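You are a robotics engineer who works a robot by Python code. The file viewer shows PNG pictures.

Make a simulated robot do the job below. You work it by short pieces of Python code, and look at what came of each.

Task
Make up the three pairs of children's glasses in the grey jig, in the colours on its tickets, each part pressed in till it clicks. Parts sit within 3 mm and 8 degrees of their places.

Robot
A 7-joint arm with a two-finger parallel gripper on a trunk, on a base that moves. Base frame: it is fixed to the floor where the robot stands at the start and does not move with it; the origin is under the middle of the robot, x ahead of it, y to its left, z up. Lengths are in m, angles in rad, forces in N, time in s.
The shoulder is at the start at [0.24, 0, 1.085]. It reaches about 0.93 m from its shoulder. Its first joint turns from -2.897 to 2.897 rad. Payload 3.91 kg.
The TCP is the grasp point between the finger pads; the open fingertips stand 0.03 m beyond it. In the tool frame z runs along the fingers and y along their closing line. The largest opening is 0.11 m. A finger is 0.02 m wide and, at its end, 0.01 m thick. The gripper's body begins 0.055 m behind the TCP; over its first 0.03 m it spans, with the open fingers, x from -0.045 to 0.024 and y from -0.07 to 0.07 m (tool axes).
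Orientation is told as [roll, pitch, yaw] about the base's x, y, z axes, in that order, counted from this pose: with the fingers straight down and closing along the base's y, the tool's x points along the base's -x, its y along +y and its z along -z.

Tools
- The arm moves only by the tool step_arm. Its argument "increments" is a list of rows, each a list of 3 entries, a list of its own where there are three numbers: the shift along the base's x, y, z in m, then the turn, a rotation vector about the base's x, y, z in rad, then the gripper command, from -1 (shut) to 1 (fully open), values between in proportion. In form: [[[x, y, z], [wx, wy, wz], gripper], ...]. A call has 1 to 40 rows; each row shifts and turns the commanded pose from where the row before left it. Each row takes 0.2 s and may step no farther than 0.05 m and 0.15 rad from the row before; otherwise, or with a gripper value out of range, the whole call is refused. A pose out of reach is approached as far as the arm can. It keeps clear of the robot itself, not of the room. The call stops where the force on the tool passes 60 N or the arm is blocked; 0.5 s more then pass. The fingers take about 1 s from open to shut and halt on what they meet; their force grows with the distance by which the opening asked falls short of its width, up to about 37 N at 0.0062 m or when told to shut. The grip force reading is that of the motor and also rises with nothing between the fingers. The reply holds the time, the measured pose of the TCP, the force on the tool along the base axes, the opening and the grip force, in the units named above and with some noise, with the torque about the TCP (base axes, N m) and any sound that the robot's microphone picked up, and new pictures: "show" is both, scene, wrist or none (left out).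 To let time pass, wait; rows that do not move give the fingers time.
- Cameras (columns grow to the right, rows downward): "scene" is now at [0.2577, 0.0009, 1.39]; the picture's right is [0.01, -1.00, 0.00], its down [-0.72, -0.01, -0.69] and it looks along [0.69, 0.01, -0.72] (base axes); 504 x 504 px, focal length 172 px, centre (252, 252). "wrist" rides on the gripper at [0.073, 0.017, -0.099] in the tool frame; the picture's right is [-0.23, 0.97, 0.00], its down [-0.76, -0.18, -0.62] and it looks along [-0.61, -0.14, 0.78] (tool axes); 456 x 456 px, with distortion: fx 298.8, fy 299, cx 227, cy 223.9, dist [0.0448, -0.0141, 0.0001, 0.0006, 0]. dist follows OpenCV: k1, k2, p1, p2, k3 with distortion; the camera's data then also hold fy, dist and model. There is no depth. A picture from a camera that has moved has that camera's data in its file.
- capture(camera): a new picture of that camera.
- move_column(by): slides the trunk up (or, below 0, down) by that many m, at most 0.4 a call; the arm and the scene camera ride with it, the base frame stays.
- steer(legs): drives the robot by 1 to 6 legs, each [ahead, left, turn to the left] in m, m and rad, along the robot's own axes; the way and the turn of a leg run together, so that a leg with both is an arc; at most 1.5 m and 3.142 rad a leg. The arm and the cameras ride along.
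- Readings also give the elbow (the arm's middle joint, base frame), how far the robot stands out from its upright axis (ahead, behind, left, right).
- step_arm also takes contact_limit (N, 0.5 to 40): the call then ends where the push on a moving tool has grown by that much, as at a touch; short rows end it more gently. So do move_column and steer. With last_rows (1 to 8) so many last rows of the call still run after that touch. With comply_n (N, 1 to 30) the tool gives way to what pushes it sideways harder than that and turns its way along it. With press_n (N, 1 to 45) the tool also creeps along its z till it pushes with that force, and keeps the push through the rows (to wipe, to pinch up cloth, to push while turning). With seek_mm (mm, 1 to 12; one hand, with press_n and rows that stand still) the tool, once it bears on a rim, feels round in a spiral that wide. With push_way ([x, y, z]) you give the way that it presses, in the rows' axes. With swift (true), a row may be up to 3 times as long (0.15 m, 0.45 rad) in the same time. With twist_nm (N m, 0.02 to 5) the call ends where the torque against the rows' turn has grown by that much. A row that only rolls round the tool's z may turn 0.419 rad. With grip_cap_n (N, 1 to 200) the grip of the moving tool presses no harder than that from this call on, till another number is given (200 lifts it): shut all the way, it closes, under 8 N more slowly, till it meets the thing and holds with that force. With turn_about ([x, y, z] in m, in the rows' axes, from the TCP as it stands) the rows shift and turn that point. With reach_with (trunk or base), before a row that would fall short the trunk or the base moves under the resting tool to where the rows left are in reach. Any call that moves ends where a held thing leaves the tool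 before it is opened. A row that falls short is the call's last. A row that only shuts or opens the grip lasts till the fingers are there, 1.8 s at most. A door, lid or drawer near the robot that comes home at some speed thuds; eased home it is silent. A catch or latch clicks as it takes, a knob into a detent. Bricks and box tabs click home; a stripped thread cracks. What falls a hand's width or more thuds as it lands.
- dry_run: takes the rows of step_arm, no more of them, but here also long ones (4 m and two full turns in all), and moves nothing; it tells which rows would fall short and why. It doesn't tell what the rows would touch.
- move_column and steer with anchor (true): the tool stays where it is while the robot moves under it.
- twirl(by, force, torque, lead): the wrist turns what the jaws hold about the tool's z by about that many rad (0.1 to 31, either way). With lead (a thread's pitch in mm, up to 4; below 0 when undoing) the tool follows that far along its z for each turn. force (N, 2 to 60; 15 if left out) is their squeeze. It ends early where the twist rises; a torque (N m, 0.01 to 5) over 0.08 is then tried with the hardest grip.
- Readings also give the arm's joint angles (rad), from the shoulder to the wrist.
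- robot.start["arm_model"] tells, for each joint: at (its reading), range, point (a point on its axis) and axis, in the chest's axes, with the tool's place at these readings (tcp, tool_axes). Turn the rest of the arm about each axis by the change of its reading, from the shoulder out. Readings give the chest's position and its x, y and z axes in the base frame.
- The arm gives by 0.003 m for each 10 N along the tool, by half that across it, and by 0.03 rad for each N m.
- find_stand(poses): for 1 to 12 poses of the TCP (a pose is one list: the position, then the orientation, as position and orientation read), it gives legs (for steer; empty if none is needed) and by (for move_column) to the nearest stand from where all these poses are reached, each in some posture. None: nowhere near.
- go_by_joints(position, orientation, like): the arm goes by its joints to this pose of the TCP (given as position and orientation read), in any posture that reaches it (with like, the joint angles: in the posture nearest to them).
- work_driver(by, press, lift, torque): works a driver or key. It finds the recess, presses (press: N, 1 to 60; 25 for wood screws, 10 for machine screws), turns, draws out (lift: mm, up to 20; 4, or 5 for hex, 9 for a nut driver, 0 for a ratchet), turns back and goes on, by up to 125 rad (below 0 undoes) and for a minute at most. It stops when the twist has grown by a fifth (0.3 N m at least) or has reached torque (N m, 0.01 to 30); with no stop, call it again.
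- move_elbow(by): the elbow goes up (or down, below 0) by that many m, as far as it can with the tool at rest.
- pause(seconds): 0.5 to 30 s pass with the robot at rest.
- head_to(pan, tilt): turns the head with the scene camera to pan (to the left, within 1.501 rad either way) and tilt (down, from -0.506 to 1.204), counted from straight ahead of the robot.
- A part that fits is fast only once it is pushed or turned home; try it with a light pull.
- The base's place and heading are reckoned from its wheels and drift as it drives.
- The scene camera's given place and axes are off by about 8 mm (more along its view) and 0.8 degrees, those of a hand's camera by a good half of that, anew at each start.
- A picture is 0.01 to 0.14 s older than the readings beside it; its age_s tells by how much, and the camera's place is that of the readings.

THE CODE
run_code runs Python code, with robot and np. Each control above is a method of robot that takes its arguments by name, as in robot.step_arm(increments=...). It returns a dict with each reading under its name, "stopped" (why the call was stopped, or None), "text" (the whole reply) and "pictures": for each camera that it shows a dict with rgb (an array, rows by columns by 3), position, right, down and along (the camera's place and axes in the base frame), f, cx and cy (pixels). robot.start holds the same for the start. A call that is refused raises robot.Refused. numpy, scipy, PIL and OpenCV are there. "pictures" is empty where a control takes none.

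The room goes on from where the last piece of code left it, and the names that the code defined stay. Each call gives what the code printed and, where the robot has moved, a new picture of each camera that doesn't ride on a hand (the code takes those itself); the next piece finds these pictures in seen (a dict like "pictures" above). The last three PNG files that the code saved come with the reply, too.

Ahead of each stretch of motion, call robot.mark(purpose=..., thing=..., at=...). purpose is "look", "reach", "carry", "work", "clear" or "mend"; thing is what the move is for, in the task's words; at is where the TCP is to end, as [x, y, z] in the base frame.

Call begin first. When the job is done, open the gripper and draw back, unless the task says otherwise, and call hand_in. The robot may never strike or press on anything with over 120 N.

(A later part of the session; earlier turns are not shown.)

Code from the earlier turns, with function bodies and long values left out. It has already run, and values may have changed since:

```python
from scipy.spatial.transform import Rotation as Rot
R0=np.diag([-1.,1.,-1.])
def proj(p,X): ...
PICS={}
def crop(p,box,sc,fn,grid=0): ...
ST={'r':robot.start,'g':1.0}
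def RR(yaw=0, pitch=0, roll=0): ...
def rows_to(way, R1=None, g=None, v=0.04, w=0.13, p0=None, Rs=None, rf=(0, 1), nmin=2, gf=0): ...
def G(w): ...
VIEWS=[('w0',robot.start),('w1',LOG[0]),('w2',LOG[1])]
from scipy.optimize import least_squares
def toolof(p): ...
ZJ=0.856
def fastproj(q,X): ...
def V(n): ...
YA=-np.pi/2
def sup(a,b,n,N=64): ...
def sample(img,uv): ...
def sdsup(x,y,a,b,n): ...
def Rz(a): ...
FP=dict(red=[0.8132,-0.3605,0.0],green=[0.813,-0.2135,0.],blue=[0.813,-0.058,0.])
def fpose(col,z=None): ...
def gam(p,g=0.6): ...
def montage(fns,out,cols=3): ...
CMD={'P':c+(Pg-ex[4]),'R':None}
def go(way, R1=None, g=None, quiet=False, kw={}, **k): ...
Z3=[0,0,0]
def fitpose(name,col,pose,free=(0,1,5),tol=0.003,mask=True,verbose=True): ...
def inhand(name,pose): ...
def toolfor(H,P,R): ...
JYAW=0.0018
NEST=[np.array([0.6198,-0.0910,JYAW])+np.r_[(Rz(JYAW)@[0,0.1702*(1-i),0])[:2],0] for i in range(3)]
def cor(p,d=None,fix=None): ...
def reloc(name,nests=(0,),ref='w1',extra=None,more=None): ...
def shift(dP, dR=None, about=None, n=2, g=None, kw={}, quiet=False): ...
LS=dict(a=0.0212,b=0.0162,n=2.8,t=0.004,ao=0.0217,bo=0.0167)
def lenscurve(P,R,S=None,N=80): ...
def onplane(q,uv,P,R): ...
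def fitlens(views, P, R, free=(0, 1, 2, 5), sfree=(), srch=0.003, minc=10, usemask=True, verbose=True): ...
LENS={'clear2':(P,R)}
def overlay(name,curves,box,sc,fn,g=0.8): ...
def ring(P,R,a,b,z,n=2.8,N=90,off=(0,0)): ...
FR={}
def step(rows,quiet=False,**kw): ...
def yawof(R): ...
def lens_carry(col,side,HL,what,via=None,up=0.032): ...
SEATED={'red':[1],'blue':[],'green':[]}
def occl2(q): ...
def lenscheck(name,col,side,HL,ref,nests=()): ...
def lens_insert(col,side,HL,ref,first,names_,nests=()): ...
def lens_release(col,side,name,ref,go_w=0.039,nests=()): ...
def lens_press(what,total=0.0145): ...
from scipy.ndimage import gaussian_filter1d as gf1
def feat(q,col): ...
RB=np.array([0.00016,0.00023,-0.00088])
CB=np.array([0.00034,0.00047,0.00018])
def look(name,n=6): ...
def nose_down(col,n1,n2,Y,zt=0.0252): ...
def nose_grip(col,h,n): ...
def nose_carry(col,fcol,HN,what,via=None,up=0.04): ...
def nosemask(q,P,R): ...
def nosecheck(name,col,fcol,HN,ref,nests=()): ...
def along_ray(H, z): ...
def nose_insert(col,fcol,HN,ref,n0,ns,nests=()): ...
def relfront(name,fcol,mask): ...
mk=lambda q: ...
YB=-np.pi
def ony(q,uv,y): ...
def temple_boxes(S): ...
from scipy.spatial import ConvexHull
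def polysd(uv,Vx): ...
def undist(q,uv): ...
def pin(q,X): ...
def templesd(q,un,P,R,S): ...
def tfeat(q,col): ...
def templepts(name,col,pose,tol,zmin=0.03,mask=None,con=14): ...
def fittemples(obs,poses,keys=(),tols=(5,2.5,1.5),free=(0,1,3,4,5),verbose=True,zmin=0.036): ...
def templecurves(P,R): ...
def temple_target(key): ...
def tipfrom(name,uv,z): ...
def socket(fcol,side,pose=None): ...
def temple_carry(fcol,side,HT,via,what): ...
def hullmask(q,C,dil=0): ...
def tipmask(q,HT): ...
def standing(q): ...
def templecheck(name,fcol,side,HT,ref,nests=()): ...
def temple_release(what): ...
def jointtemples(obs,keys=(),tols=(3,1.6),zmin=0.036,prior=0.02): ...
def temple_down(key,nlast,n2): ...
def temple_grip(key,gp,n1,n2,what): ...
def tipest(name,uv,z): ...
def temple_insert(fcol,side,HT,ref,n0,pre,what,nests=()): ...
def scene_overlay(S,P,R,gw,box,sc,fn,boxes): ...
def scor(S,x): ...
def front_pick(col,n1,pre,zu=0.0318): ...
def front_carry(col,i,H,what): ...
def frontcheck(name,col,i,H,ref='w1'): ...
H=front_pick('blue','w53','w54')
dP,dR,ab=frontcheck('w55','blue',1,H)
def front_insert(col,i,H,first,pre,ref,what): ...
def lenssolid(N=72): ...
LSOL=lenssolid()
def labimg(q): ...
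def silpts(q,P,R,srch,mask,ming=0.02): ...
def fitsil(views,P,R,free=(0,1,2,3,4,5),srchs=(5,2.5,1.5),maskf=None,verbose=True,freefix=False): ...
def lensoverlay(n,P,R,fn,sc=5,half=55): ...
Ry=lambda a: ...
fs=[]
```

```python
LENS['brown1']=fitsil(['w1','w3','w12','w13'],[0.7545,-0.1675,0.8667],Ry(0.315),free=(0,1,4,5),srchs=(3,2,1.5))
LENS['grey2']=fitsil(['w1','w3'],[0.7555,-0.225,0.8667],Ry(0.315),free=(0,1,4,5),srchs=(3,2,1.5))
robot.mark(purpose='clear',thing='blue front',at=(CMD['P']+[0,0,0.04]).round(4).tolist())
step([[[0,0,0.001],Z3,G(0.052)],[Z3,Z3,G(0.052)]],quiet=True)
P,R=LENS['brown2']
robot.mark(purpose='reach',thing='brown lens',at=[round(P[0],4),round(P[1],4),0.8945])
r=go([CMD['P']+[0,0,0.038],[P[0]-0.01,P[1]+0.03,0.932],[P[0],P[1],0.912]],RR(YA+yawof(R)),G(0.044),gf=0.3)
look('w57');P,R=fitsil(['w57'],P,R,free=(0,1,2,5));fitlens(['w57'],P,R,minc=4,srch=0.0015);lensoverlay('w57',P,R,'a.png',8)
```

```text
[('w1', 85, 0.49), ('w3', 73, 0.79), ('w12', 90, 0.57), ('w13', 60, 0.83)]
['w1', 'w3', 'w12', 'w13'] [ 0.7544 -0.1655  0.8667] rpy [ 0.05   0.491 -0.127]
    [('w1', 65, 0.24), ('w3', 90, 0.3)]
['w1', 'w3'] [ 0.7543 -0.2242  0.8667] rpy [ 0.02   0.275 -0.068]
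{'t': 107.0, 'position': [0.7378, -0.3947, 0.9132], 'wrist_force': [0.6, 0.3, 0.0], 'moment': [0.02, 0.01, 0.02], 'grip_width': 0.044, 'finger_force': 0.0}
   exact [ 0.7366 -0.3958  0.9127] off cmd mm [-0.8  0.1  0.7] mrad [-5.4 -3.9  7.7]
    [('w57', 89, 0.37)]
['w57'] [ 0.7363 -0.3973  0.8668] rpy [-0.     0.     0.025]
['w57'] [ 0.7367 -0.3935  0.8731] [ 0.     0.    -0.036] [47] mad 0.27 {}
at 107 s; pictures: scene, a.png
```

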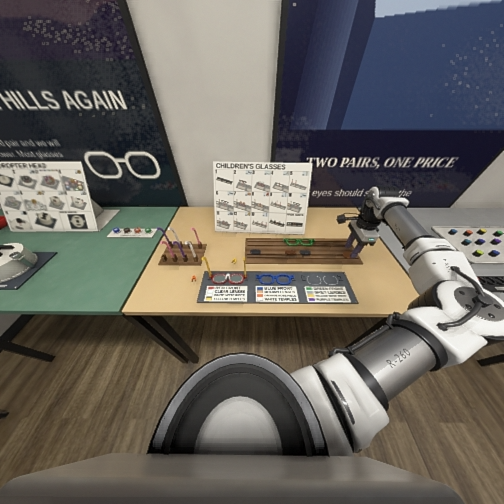

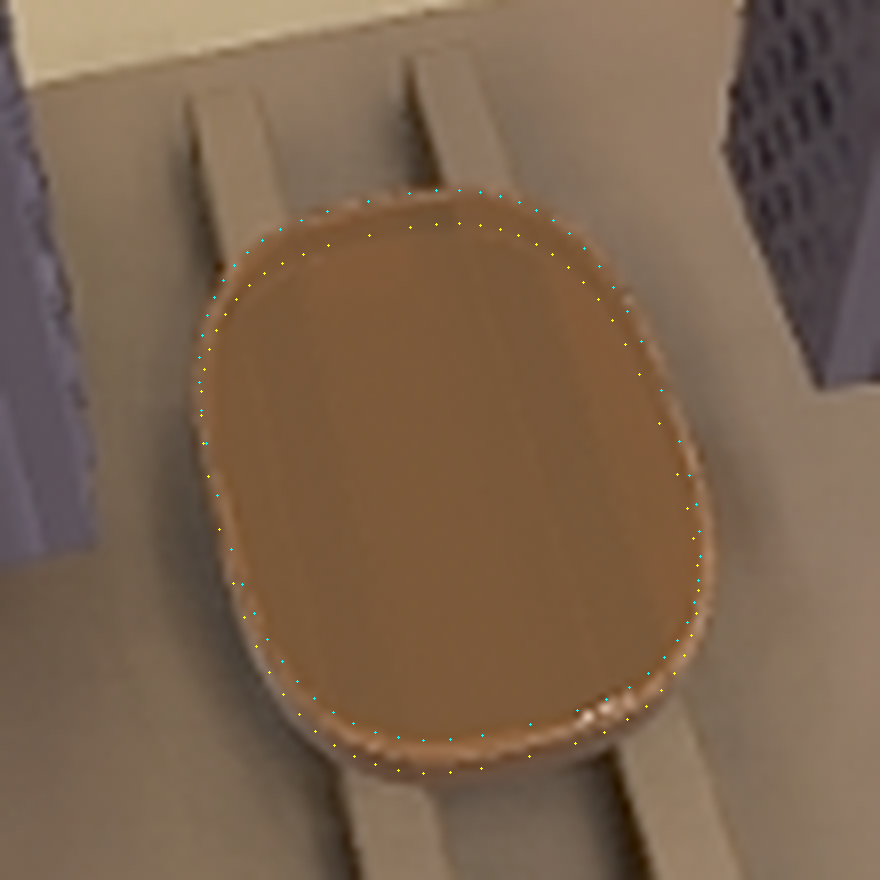

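```python
RIDGE={'ch':None}
def ridgepts(q,C,nrm,srch,res=0.0001,minc=12,mask=None,sign=1,ch=None):
    t=np.arange(-srch,srch+1e-9,res);X=C[:,None,:]+t[None,:,None]*nrm[:,None,:]
    uv=fastproj(q,X.reshape(-1,3)).reshape(len(C),len(t),2);a=q['rgb'].astype(np.float32)
    img=a.min(2) if ch is None else (a[...,0] if ch=='brown' else a[...,2] if ch=='grey' else a.min(2))
    if ch is None or ch=='clear':
        v=sample(img,uv);s=gf1(v,0.0003/res,axis=1)-gf1(v,0.0012/res,axis=1)
    else:
        o=0.0009*nrm[:,None,:];f=lambda Y:gf1(sample(img,fastproj(q,Y.reshape(-1,3)).reshape(len(C),len(t),2)),0.00015/res,axis=1)
        v,a1,a2=f(X),f(X+o),f(X-o);s=np.where(np.minimum(v-a1,v-a2)>0,(2*v-a1-a2)/2,-1)
    k=s.argmax(1);i=np.arange(len(C))
    ok=(s[i,k]>minc)&(k>2)&(k<len(t)-3)&(uv.min((1,2))>1)&(uv.max((1,2))<454);u=uv[i,k]
    if mask is not None:
        ui=u.clip(0,455).round().astype(int);ok&=mask[ui[:,1],ui[:,0]]==0
    return u[ok]
def fitlens(views,P,R,free=(0,1,2,5),sfree=(),srch=0.003,minc=10,usemask=True,verbose=True):
    P=np.array(P,float);S=dict(LS);ch=RIDGE['ch']
    if ch in('brown','grey'): minc=3.5
    for sr in (srch,0.0012,0.001):
        D=[]
        for n in views:
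            q=cor(PICS[n]);C,N=lenscurve(P,R,S);uv=ridgepts(q,C,N,sr,minc=minc,mask=occl2(q) if usemask else None,ch=ch)
            if len(uv)>3: D.append((q,uv))
        def un(x):
            v=np.zeros(6);v[list(free)]=x[:len(free)];S2=dict(S);S2.update(zip(sfree,x[len(free):]));return P+v[:3],Rot.from_rotvec(v[3:]).as_matrix()@R,S2
        def res(x):
            P2,R2,S2=un(x);out=[]
            for q,uv in D:
                Y=onplane(q,uv,P2,R2);out.append(sdsup(Y[:,0],Y[:,1],S2['a'],S2['b'],S2['n'])/np.linalg.norm(q['position']-P2)*299)
            return np.concatenate(out)
        s=least_squares(res,np.r_[np.zeros(len(free)),[S[k] for k in sfree]],loss='cauchy',f_scale=0.3,x_scale=[.001 if i<3 else .02 for i in free]+[1 if k=='n' else .001 for k in sfree]);P,R,S=un(s.x)
    if verbose: print(views,P.round(4),'rpy',Rot.from_matrix(R).as_euler('zyx')[::-1].round(3),[len(u) for q,u in D],'mad',(1.48*np.median(abs(s.fun))).round(2),{k:round(float(S[k]),4) for k in sfree})
    return P,R,S
RIDGE['ch']='brown'
P,R,S=fitlens(['w57'],[0.7365,-0.3958,0.8682],np.eye(3),free=(0,1,5),srch=0.002)
P2,R2,S=fitlens(['w57'],P,R,srch=0.0012);lensoverlay('w57',P2,R2,'/tmp/t/0.bmp',6)
a=fitlens(['w12','w13'],[0.7545,-0.1665,0.8667],Ry(0.315),free=(0,1,4,5),srch=0.0025)
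a=fitlens(['w12','w13','w3','w1'],a[0],a[1],free=(0,1,2,3,4,5),srch=0.0015);lensoverlay('w12',*a[:2],'/tmp/t/1.bmp',6)
montage(['/tmp/t/0.bmp','/tmp/t/1.bmp'],'a.png')
```

```text
['w57'] [ 0.7363 -0.3956  0.8682] rpy [-0.     0.     0.036] [64] mad 0.42 {}
['w57'] [ 0.7365 -0.3947  0.8705] rpy [-0.     0.    -0.004] [70] mad 0.26 {}
['w12', 'w13'] [ 0.7536 -0.1645  0.8667] rpy [-0.018  0.462  0.046] [28, 22] mad 0.51 {}
['w12', 'w13', 'w3', 'w1'] [ 0.7534 -0.1635  0.8673] rpy [-0.046  0.432 -0.064] [42, 39, 67, 16] mad 0.4 {}
at 107 s; pictures: a.png
```

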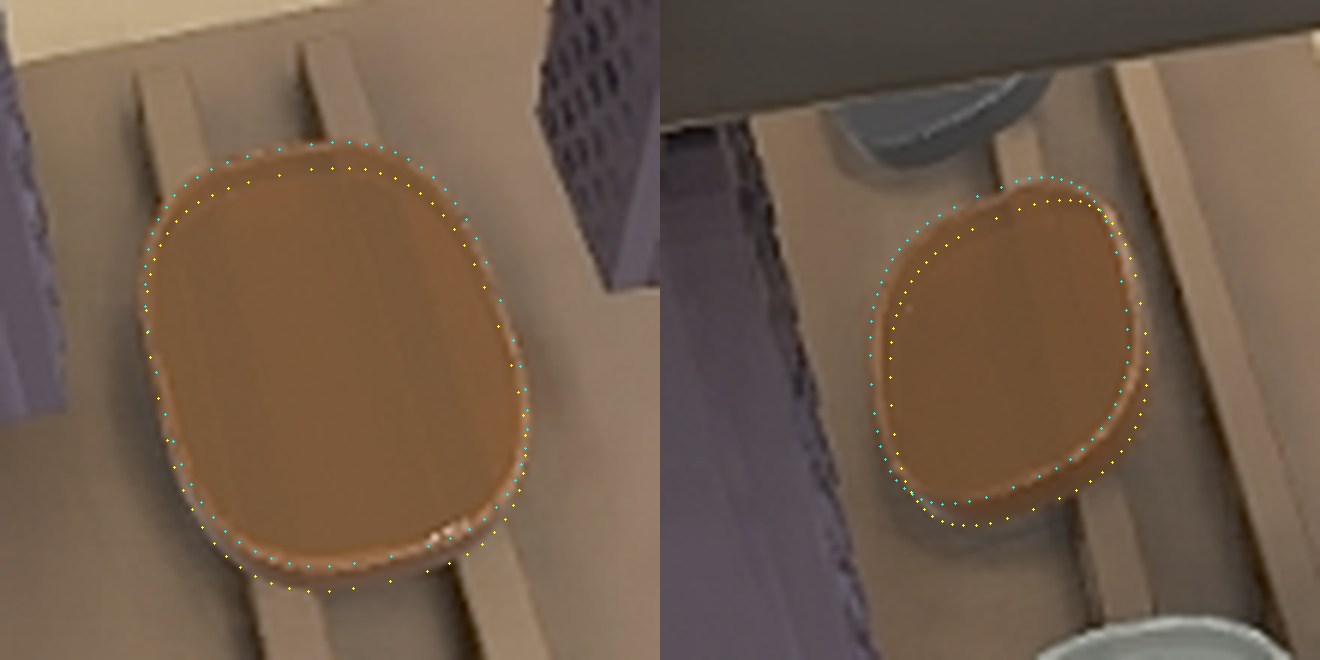

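```python
ZL=0.8681
def lens_down(key,n1,n2,Y,zt=0.0268):
    P,R=LENS[key];P,R,S=fitlens([n1],np.r_[P[:2],ZL],R,free=(0,1,5),srch=0.002);q=cor(PICS[n1])
    Pg=P+[0,0,zt];Rg=RR(Y+yawof(R));dP=Pg-q['P'];dR=Rot.from_matrix(Rg@q['R'].T).as_rotvec();print('to go',(dP*1000).round(1),(dR*1000).round(1))
    go(CMD['P']+dP*[.8,.8,1],Rot.from_rotvec(dR*[.5,.5,1]).as_matrix()@CMD['R'],G(0.044),v=0.012)
    look(n2);fitlens([n2],P,R,free=(0,1,2,5),srch=0.002);P,R,S=fitlens([n2],P,R,free=(0,1,5),srch=0.002);h=inhand(n2,(P,R));print('in hand',h[0].round(4));LENS[key]=(P,R)
    lensoverlay(n2,P,R,'a.png',7);return h
LENS['brown2']=(np.array([0.7364,-0.3957,ZL]),Rz(0.015))
h=lens_down('brown2','w57','w58',YA)
```

```text
['w57'] [ 0.7362 -0.3957  0.8681] rpy [-0.    0.    0.04] [64] mad 0.41 {}
to go [ -1.2  -0.8 -17.7] [ 5.3  4.1 44.4]
{'t': 108.0, 'position': [0.7397, -0.3943, 0.8947], 'wrist_force': [-0.1, -1.1, 0.6], 'moment': [0.0, 0.01, 0.02], 'grip_width': 0.044, 'finger_force': 0.1}
   exact [ 0.7389 -0.3964  0.8944] off cmd mm [2.4 0.2 0.1] mrad [-0.9  3.2  6. ]
['w58'] [ 0.7377 -0.3946  0.8698] rpy [-0.    0.   -0.01] [70] mad 0.28 {}
['w58'] [ 0.7376 -0.3954  0.8681] rpy [-0.     0.     0.019] [66] mad 0.32 {}
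in hand [-0.0004 -0.0019  0.0261]
at 108 s; pictures: scene, a.png
```

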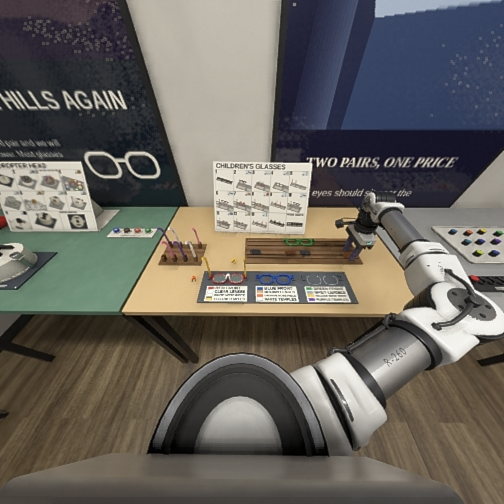

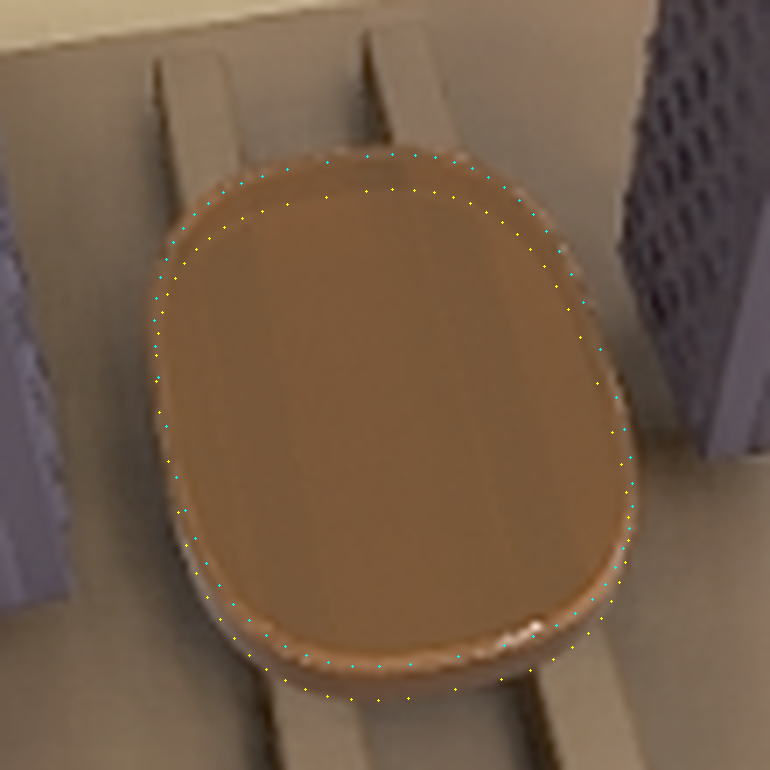

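```python
step([[[-0.0012,0,0.0004],[0,0,-0.04],G(0.040)],[Z3,Z3,-1]],grip_cap_n=12)
look('w59');q=cor(PICS['w59']);P,R=LENS['brown2']
LS_clear=dict(LS);LS.update(a=0.02155,b=0.0161)
a=fitlens(['w59'],np.r_[q['P'][:2],ZL],Rz(0),free=(0,1,5),usemask=False,srch=0.0015);HL=inhand('w59',a[:2]);print(HL[0].round(4))
lensoverlay('w59',*a[:2],'b.png',7)
assert 0.030<ST['r']['grip_width']<0.034
lens_carry('blue',-1,HL,'brown lens')
look('w60');dP,dR,ab=lenscheck('w60','blue',-1,HL,'w55');q=cor(PICS['w60'])
P,R=q['P']+q['R']@HL[0],q['R']@HL[1];lensoverlay('w60',P,R,'a.png',7,65)
a=fitlens(['w60'],P,R,free=(0,1,5),usemask=False,srch=0.0012);print(inhand('w60',a[:2])[0].round(4))
a=fitsil(['w60'],P,R,free=(0,1,5),srchs=(2,1.5));print(inhand('w60',a[:2])[0].round(4))
```

```text
{'t': 109.5, 'position': [0.7371, -0.3966, 0.8941], 'wrist_force': [0.2, -0.3, -0.3], 'moment': [0.02, 0.01, 0.01], 'grip_width': 0.0319, 'finger_force': 9.2}
   exact [ 0.7374 -0.3962  0.8935] off cmd mm [ 2.2  0.4 -1.2] mrad [-0.2  2.5  6.5]
['w59'] [ 0.7373 -0.3956  0.8681] rpy [-0.     0.    -0.008] [57] mad 0.31 {}
[ 0.0004 -0.0001  0.0253]
{'t': 112.1, 'position': [0.6194, -0.1207, 0.9019], 'wrist_force': [0.3, 0.9, 0.4], 'moment': [0.0, -0.01, 0.0], 'grip_width': 0.0319, 'finger_force': 9.6}
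   exact [ 0.6198 -0.1204  0.8998] off cmd mm [-0.3  1.3 -1.3] mrad [-1.6 -2.7  1.2]
  n [100] mad [0.05]
w60 fix mm [0.36 0.34 0.8 ] mrad [ 0.   0.1 -0.4]
w60 blue [ 0.6193 -0.0904  0.8578] [ 0.      0.     -0.0033] 713 mad 0.4
lens underside to rim top mm [-0.84 -0.73 -6.51] mrad [ 1.6  2.6 -1.7]
['w60'] [ 0.6201 -0.1195  0.8753] rpy [-0.002 -0.003  0.003] [66] mad 0.44 {}
[0.0005 0.     0.0253]
    [('w60', 53, 0.61)]
['w60'] [ 0.6202 -0.1196  0.8753] rpy [-0.002 -0.003  0.023]
[0.0005 0.0001 0.0253]
at 112 s; pictures: scene, b.png, a.png
```

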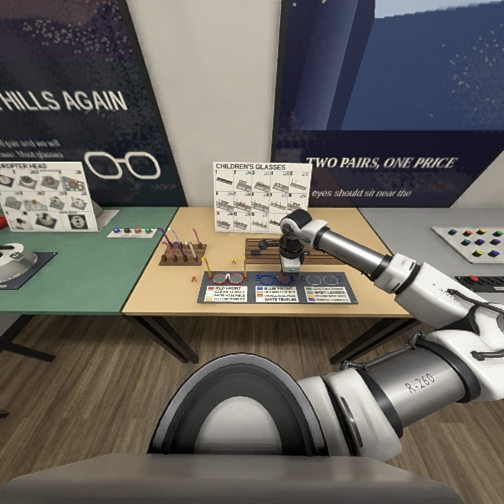

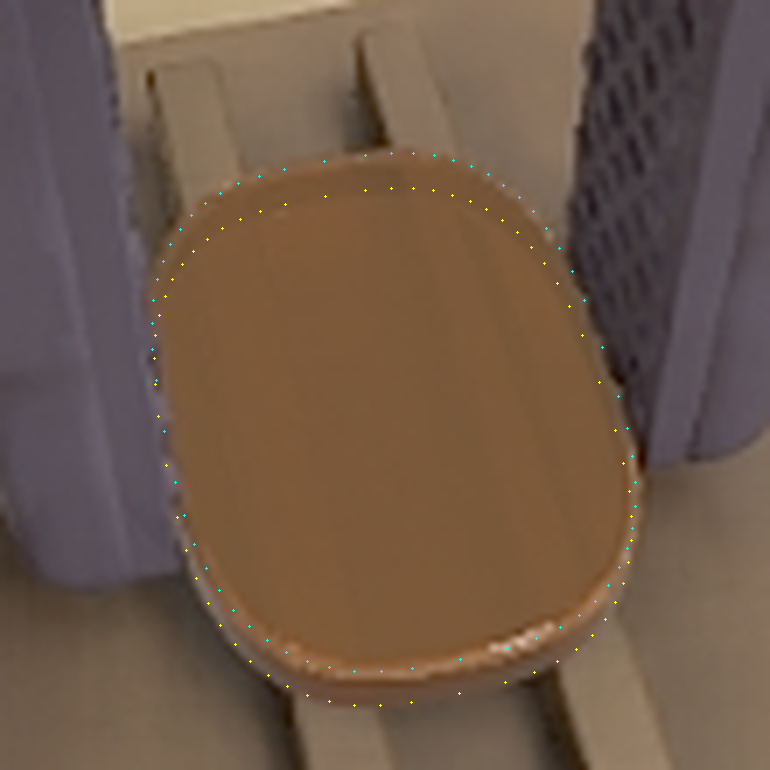

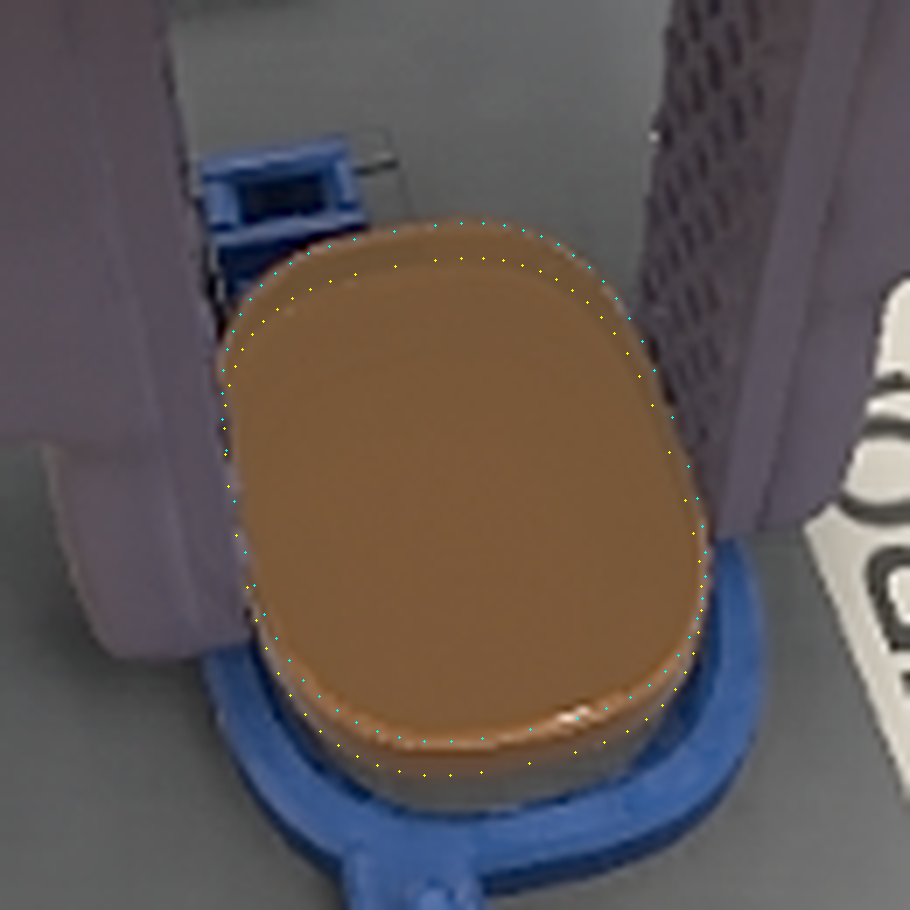

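```python
HL=along_ray((HL[0]+[0.0001,0,0],HL[1]),0.0258);FR['blue']=ST['front']
first=lenscheck('w60','blue',-1,HL,'w55')
res_=lens_insert('blue',-1,HL,'w55',first,['w61','w62'])
```

```text
n [100] mad [0.05]
w60 fix mm [0.36 0.34 0.8 ] mrad [ 0.   0.1 -0.4]
w60 blue [ 0.6193 -0.0904  0.8578] [ 0.      0.     -0.0033] 713 mad 0.4
lens underside to rim top mm [-0.77 -0.54 -6.04] mrad [ 1.6  2.6 -1.7]
  n [100] mad [0.06]
w61 fix mm [0.93 0.23 0.7 ] mrad [-0.  -0.   0.3]
w61 blue [ 0.6193 -0.0905  0.8578] [ 0.      0.     -0.0043] 644 mad 0.42
lens underside to rim top mm [-0.87  0.54 -3.05] mrad [-0.9  2.8 -1.8]
{'t': 114.4, 'position': [0.6195, -0.1199, 0.8949], 'wrist_force': [-0.6, 0.0, 0.8], 'moment': [-0.05, -0.04, 0.03], 'grip_width': 0.0319, 'finger_force': 10.9}
   >> stopped in row 5: the force on the tool changed by as much as was asked; the commanded pose now lies on the row's line, as far along as the tool got
   exact [ 0.6189 -0.1198  0.8935] off cmd mm [0.3 2.  0. ] mrad [-0.6 -2.7  4. ]
  n [100] mad [0.06]
w62 fix mm [ 1.11 -0.04  0.73] mrad [-0.2 -0.1 -0.1]
w62 blue [ 0.6195 -0.0902  0.8578] [ 0.      0.     -0.0007] 599 mad 0.48
lens underside to rim top mm [-0.37 -0.6   0.34] mrad [-0.   1.5  0.8]
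at 114 s; pictures: scene, a.png
```

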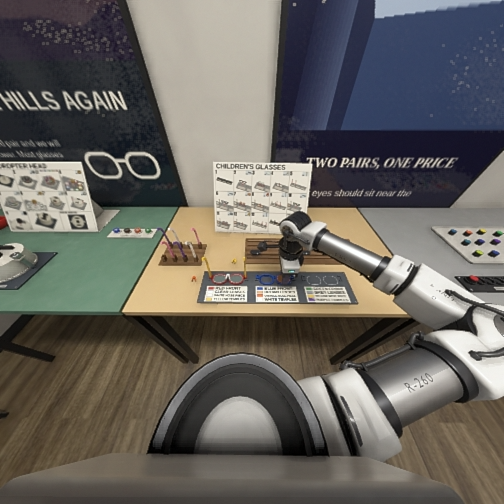

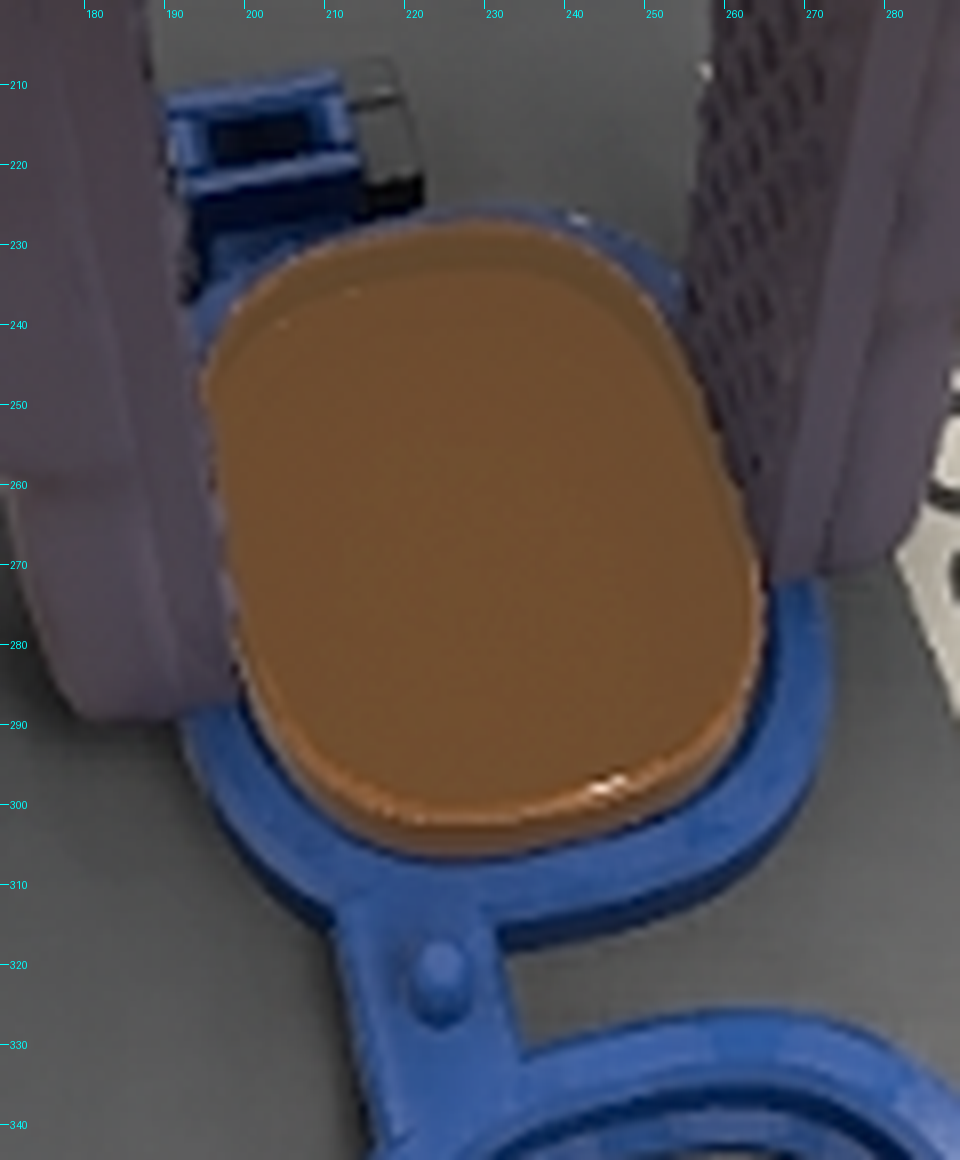

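```python
off,tl=lens_release('blue',-1,'w63','w55')
print(off,tl)
```

```text
n [100] mad [0.07]
w63 fix mm [-1.17  0.5   1.13] mrad [-0.2  0.7 -0.5]
['w63'] [ 0.6198 -0.1198  0.8663] rpy [-0.     0.     0.004] [79] mad 0.27 {}
['w63'] [ 0.6198 -0.1198  0.8662] rpy [-0.003 -0.011  0.004] [79] mad 0.26 {}
lens off seat mm [0.4 0.5 8.5]
[0.00040656 0.00046577 0.00849055] [-0.0034196  -0.01072977  0.00491689]
at 116 s; pictures: scene, a.png
```

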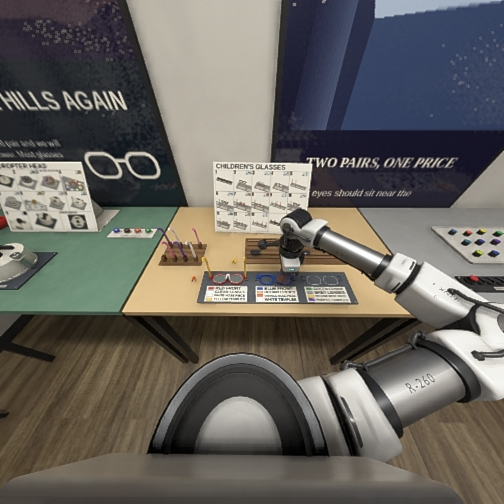

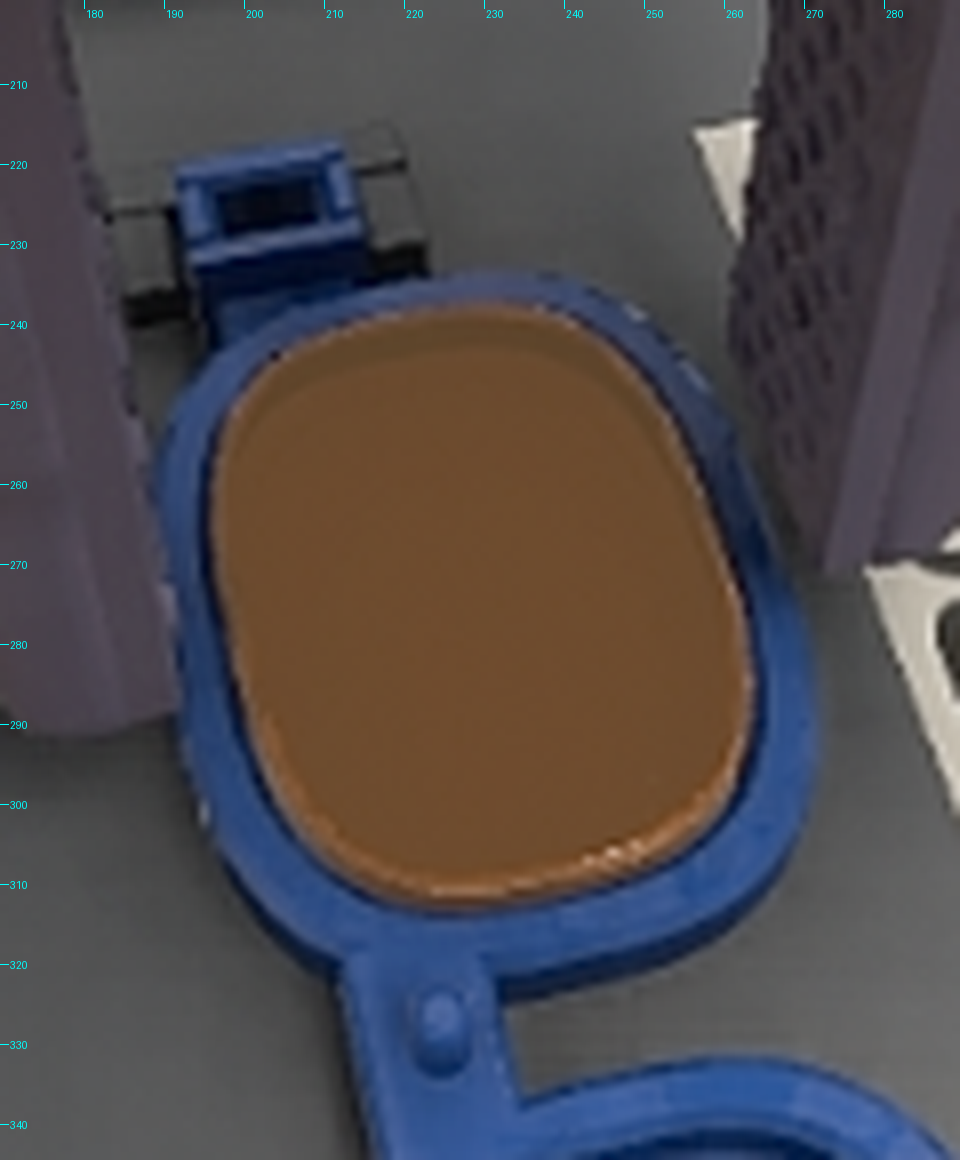

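```python
r=lens_press('brown lens',0.0135)
assert 'snap' in r['text']
SEATED['blue']=[-1]
LENS['brown1']=(np.array([0.7542,-0.1655,0.8667]),Ry(0.315)@Rz(-0.03))
def tilt_target(key,up=0.0268): 
    P,R=LENS[key];return P+R[:,2]*up,R@RR(YB)
Ph,Rh=tilt_target('brown1',0.0268+0.02)
robot.mark(purpose='reach',thing='second brown lens',at=tilt_target('brown1')[0].round(4).tolist())
rows=rows_to([CMD['P']+[0,0,0.045],Ph+[-0.02,0.005,0.03],Ph],Rh,G(0.050),p0=CMD['P'],Rs=CMD['R'],rf=(0.1,0.95),gf=0.1)
print(len(rows),robot.dry_run(increments=rows)['text'])
step(rows);look('w64');print(ST['r']['joint angles'])
crop(gam(V('w64'),.8),(60,150,400,400),4.5,'a.png',10)
```

```text
{'t': 119.4, 'position': [0.6191, -0.12, 0.8961], 'wrist_force': [0.9, 2.3, 17.2], 'moment': [0.02, 0.0, -0.04], 'grip_width': 0.0042, 'finger_force': 0.0}
   >> heard: snap
   exact [ 0.6186 -0.1195  0.8942] off cmd mm [-0.1  2.4  6.2] mrad [-1.1 -6.1  3.6]
16 every row is in reach
{'t': 123.0, 'position': [0.7703, -0.1643, 0.912], 'wrist_force': [0.1, 0.7, 0.4], 'moment': [0.0, -0.02, -0.01], 'grip_width': 0.0506, 'finger_force': 0.0}
   exact [ 0.7697 -0.164   0.9107] off cmd mm [ 1.   1.5 -0.5] mrad [ 4.4  1.  -2.2]
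[0.906, 1.763, -1.758, 1.295, -1.222, 1.74, 0.389]
at 123 s; pictures: scene, a.png
```

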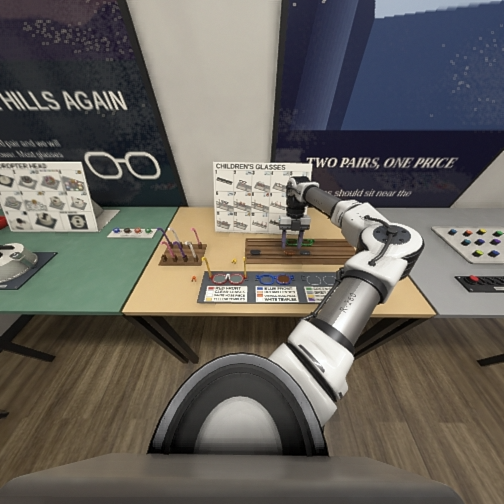

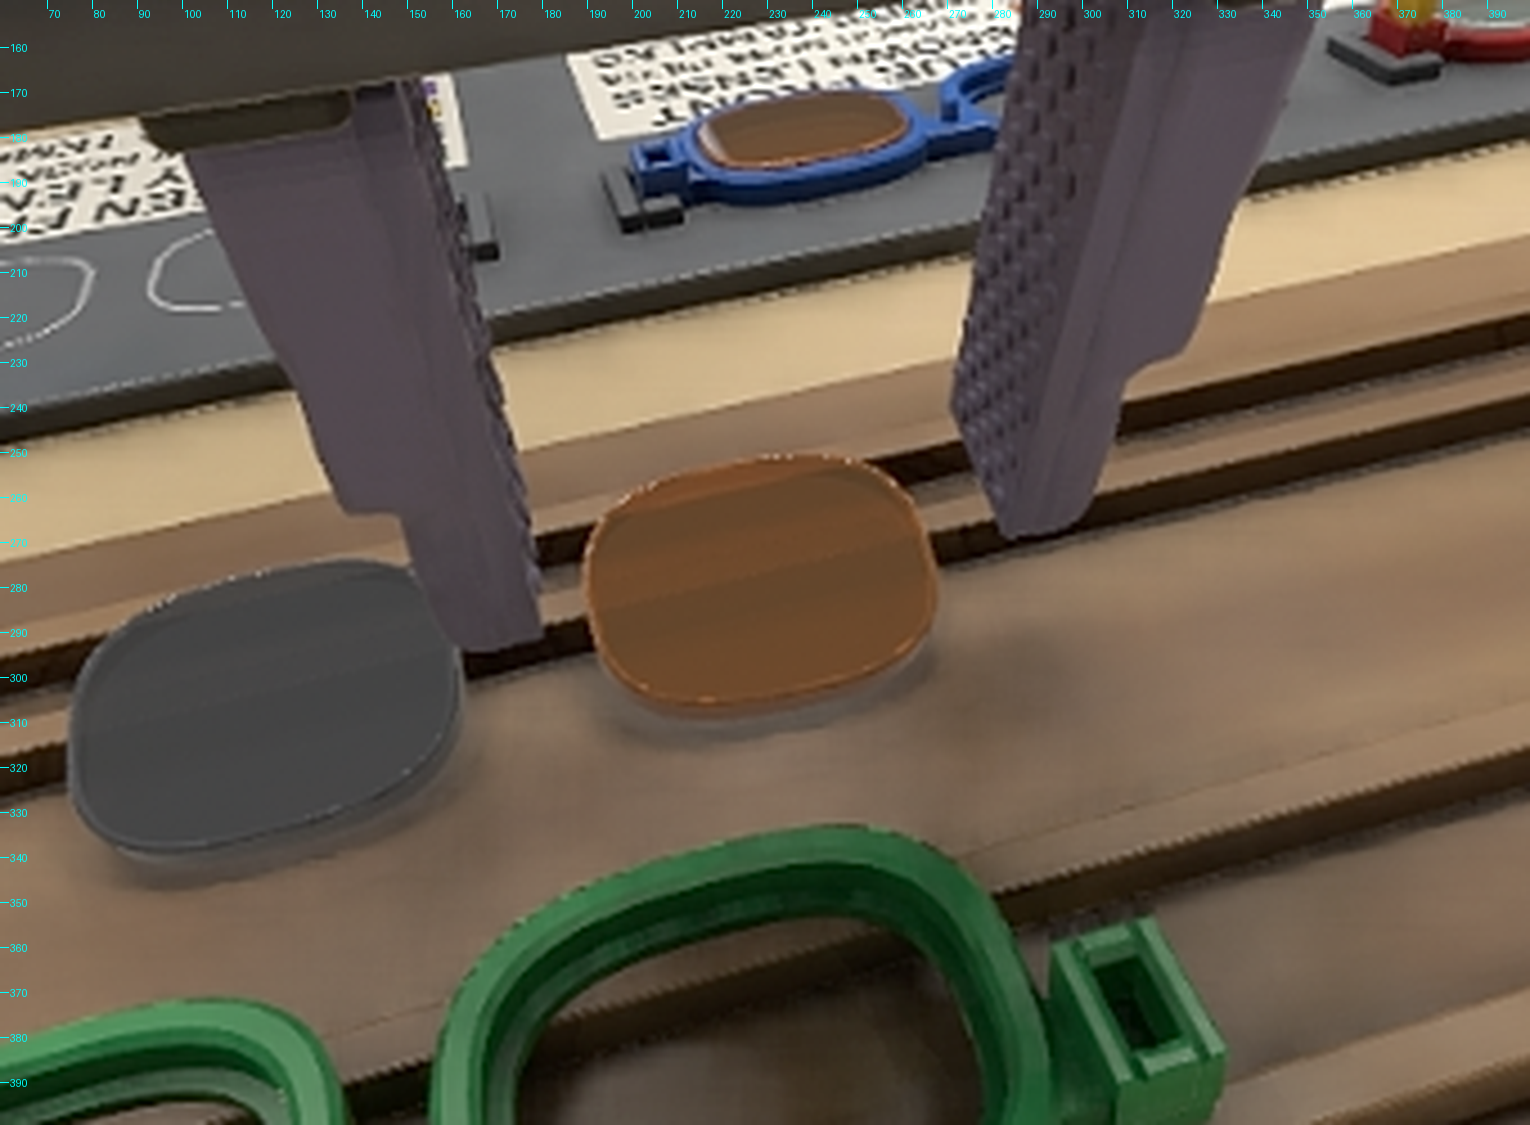

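```python
FP['green']=[0.8129,-0.2111,0.0]
g=fitpose('w64','green',fpose('green'),(0,1,2,5),mask=occl2(cor(PICS['w64'])));g2=fitpose('w64','green',fpose('green'),(0,1,5),mask=occl2(cor(PICS['w64'])))
RIDGE['ch']='brown'
a=fitlens(['w64'],*LENS['brown1'],free=(0,1,4,5),srch=0.003)
a=fitlens(['w64'],a[0],a[1],free=(0,1,2,3,4,5),srch=0.0012)
b=fitlens(['w64','w1'],a[0],a[1],free=(0,1,2,3,4,5),srch=0.0015)
c=fitsil(['w64','w1'],b[0],b[1],srchs=(2,1.5))
RIDGE['ch']='grey'
g=fitlens(['w64'],*LENS['grey2'],free=(0,1,4,5),srch=0.003);g=fitlens(['w64','w1'],g[0],g[1],free=(0,1,2,3,4,5),srch=0.0015);g3=fitsil(['w64','w1','w3'],g[0],g[1],srchs=(2,1.5))
RIDGE['ch']='brown'
fs=[]
for k,(n,l,hf) in enumerate((('w64',b,50),('w1',b,25),('w12',b,50),('w64',g,50),('w1',g,25),('w3',g,50))): lensoverlay(n,*l[:2],'/tmp/t/%d.bmp'%k,275/hf,hf);fs.append('/tmp/t/%d.bmp'%k)
montage(fs,'a.png')
```

```text
w64 green [ 0.8122 -0.2096  0.8628] [0.     0.     0.0054] 1051 mad 0.64
w64 green [ 0.8121 -0.2096  0.8628] [0.     0.     0.0052] 1051 mad 0.64
['w64'] [ 0.7516 -0.1626  0.8667] rpy [ 0.013  0.368 -0.076] [74] mad 0.31 {}
['w64'] [ 0.751  -0.1625  0.8662] rpy [ 0.021  0.381 -0.084] [79] mad 0.3 {}
['w64', 'w1'] [ 0.7504 -0.1624  0.8656] rpy [ 0.028  0.397 -0.093] [78, 5] mad 0.3 {}
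    [('w64', 90, 0.37), ('w1', 89, 0.38)]
['w64', 'w1'] [ 0.7512 -0.1622  0.8669] rpy [-0.016  0.295 -0.044]
['w64'] [ 0.7524 -0.2228  0.8667] rpy [-0.001  0.359 -0.003] [54] mad 0.3 {}
['w64', 'w1'] [ 0.7512 -0.2233  0.8655] rpy [0.    0.391 0.001] [51, 4] mad 0.27 {}
    [('w64', 69, 0.41), ('w1', 70, 0.29), ('w3', 77, 0.93)]
['w64', 'w1', 'w3'] [ 0.7519 -0.2234  0.8665] rpy [-0.018  0.285 -0.01 ]
at 123 s; pictures: a.png
```

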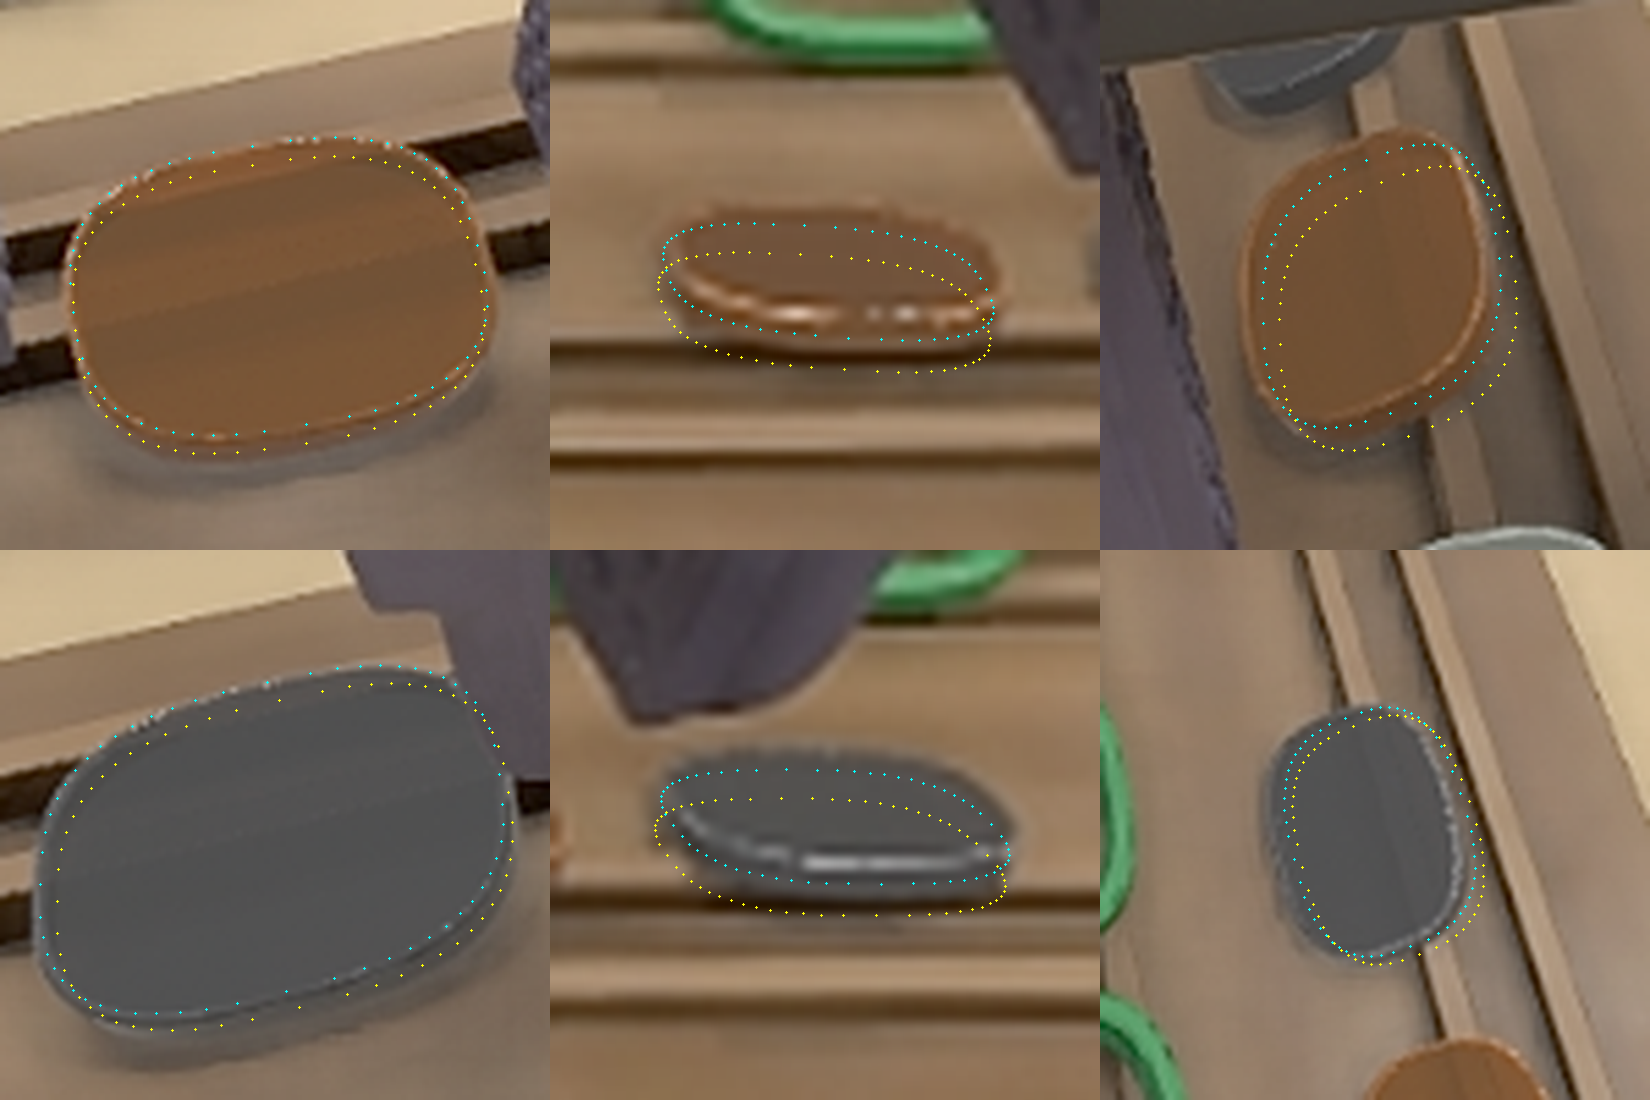

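```python
import inspect
crop(gam(V('w64'),.7),(0,0,456,456),2.2,'a.png',20)
P,R=LENS['brown1'];lensoverlay('w64',np.array([0.7512,-0.1622,0.8669]),Rz(-0.05)@Ry(0.33),'b.png',8)
```

```text
at 123 s; pictures: a.png, b.png
```

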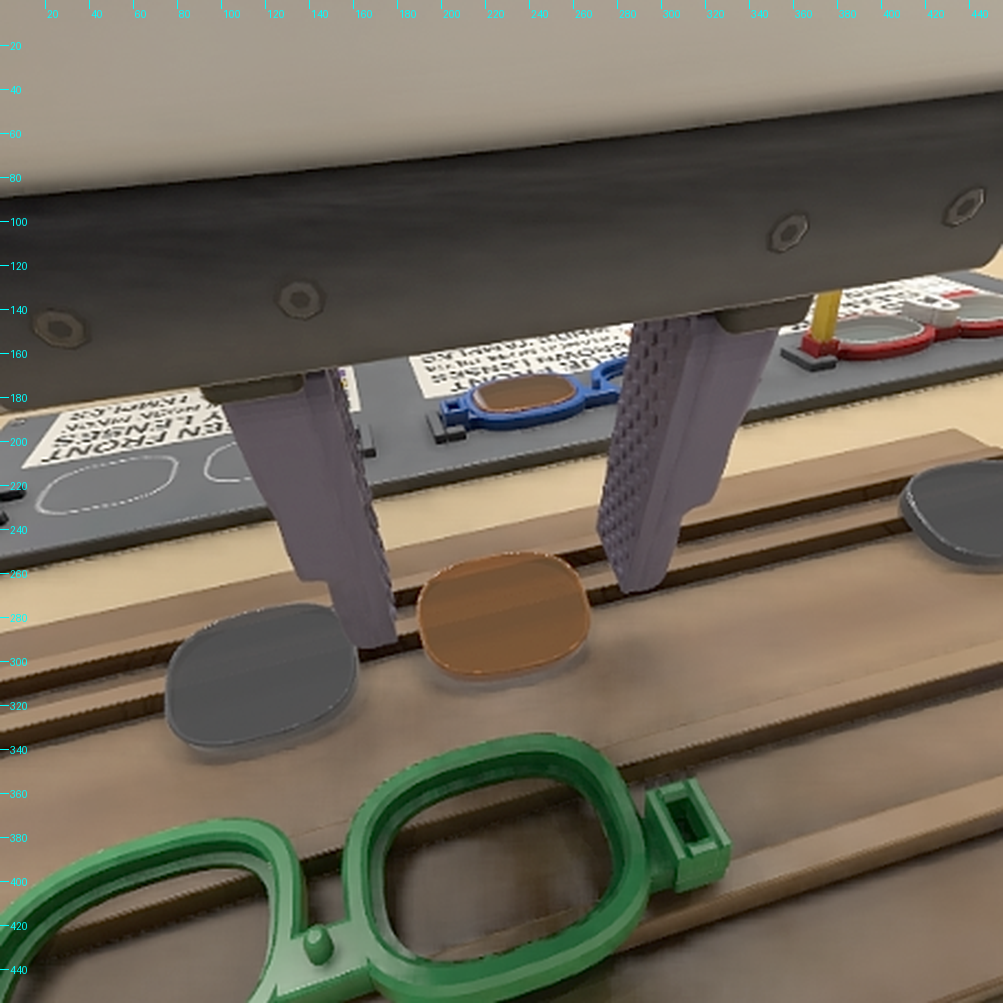

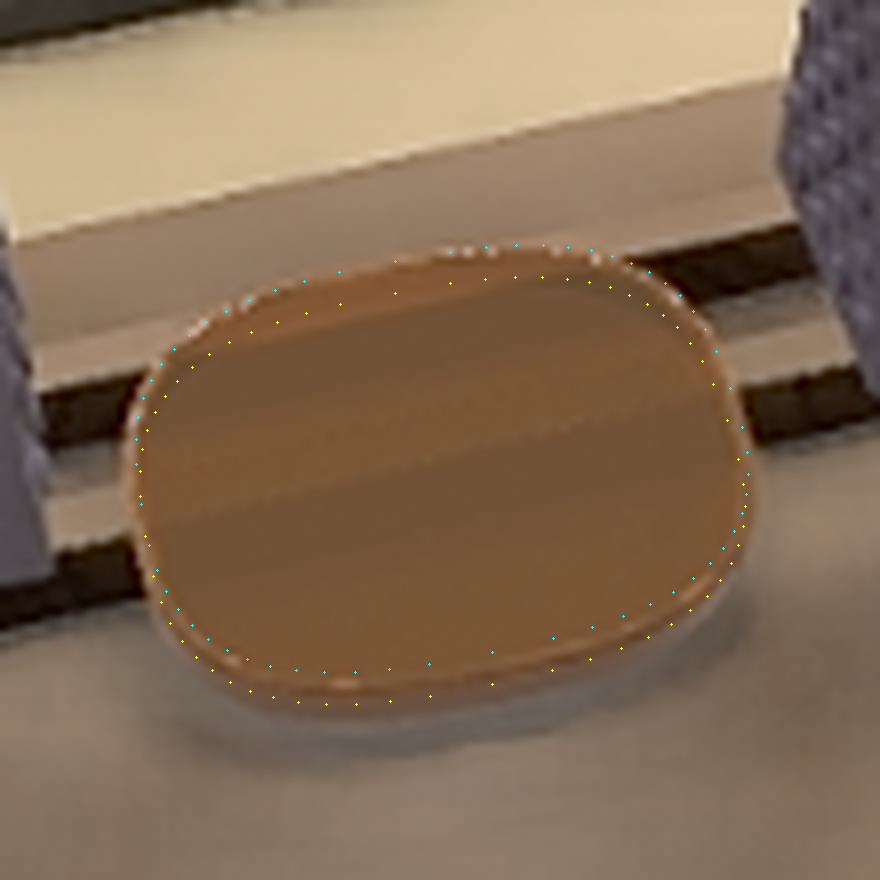

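```python
for n in ['w%d'%i for i in range(54,65)]:
    if n in PICS:
        q=cor(PICS[n]);print(n,q['P'].round(4),round(yawof(q['R']@R0.T),2),round(q['gw'],4))
print([k for k in PICS.keys()][-25:])
RIDGE['ch']='brown'
P0=np.array([0.7516,-0.1626,0.8669]);Rr=Rz(-0.05)@Ry(0.33)
a=fitsil(['w64'],P0,Rr,free=(0,1,2,3,4,5));print(inhand('w64',a)[0].round(4))
b=fitlens(['w64'],a[0],a[1],free=(0,1,2,3,4,5),srch=0.0015);print(inhand('w64',b[:2])[0].round(4))
lensoverlay('w64',b[0],b[1],'a.png',8)
lensoverlay('w64',a[0],a[1],'b.png',8)
```

```text
w55 [ 0.6219 -0.1196  0.9014] -1.57 0.0408
w57 [ 0.7375 -0.3949  0.9126] -1.58 0.044
w58 [ 0.7395 -0.395   0.8942] -1.53 0.044
w59 [ 0.7375 -0.396   0.8934] -1.57 0.0319
w60 [ 0.6201 -0.1201  0.9006] -1.57 0.0319
w61 [ 0.6202 -0.1213  0.8977] -1.57 0.0319
w62 [ 0.6201 -0.1199  0.8943] -1.57 0.0319
w63 [ 0.6201 -0.1199  0.9021] -1.57 0.0389
w64 [ 0.7703 -0.1638  0.911 ] 3.11 0.0506
['w44', 'w45', 'w46', 'w47', 'w48', 'w49', 'w50', 'w51', 'w52a', 'w52c', 's52', 'w53', 'w54a', 'w54b', 'w55', 'w56a', 'w56b', 'w57', 'w58', 'w59', 'w60', 'w61', 'w62', 'w63', 'w64']
    [('w64', 90, 0.25)]
['w64'] [ 0.7527 -0.1625  0.8686] rpy [ 0.001  0.241 -0.063]
[-0.0036 -0.001   0.0458]
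['w64'] [ 0.7513 -0.1626  0.8665] rpy [ 0.015  0.376 -0.078] [77] mad 0.32 {}
[-0.0042 -0.0009  0.0482]
at 123 s; pictures: a.png, b.png
```

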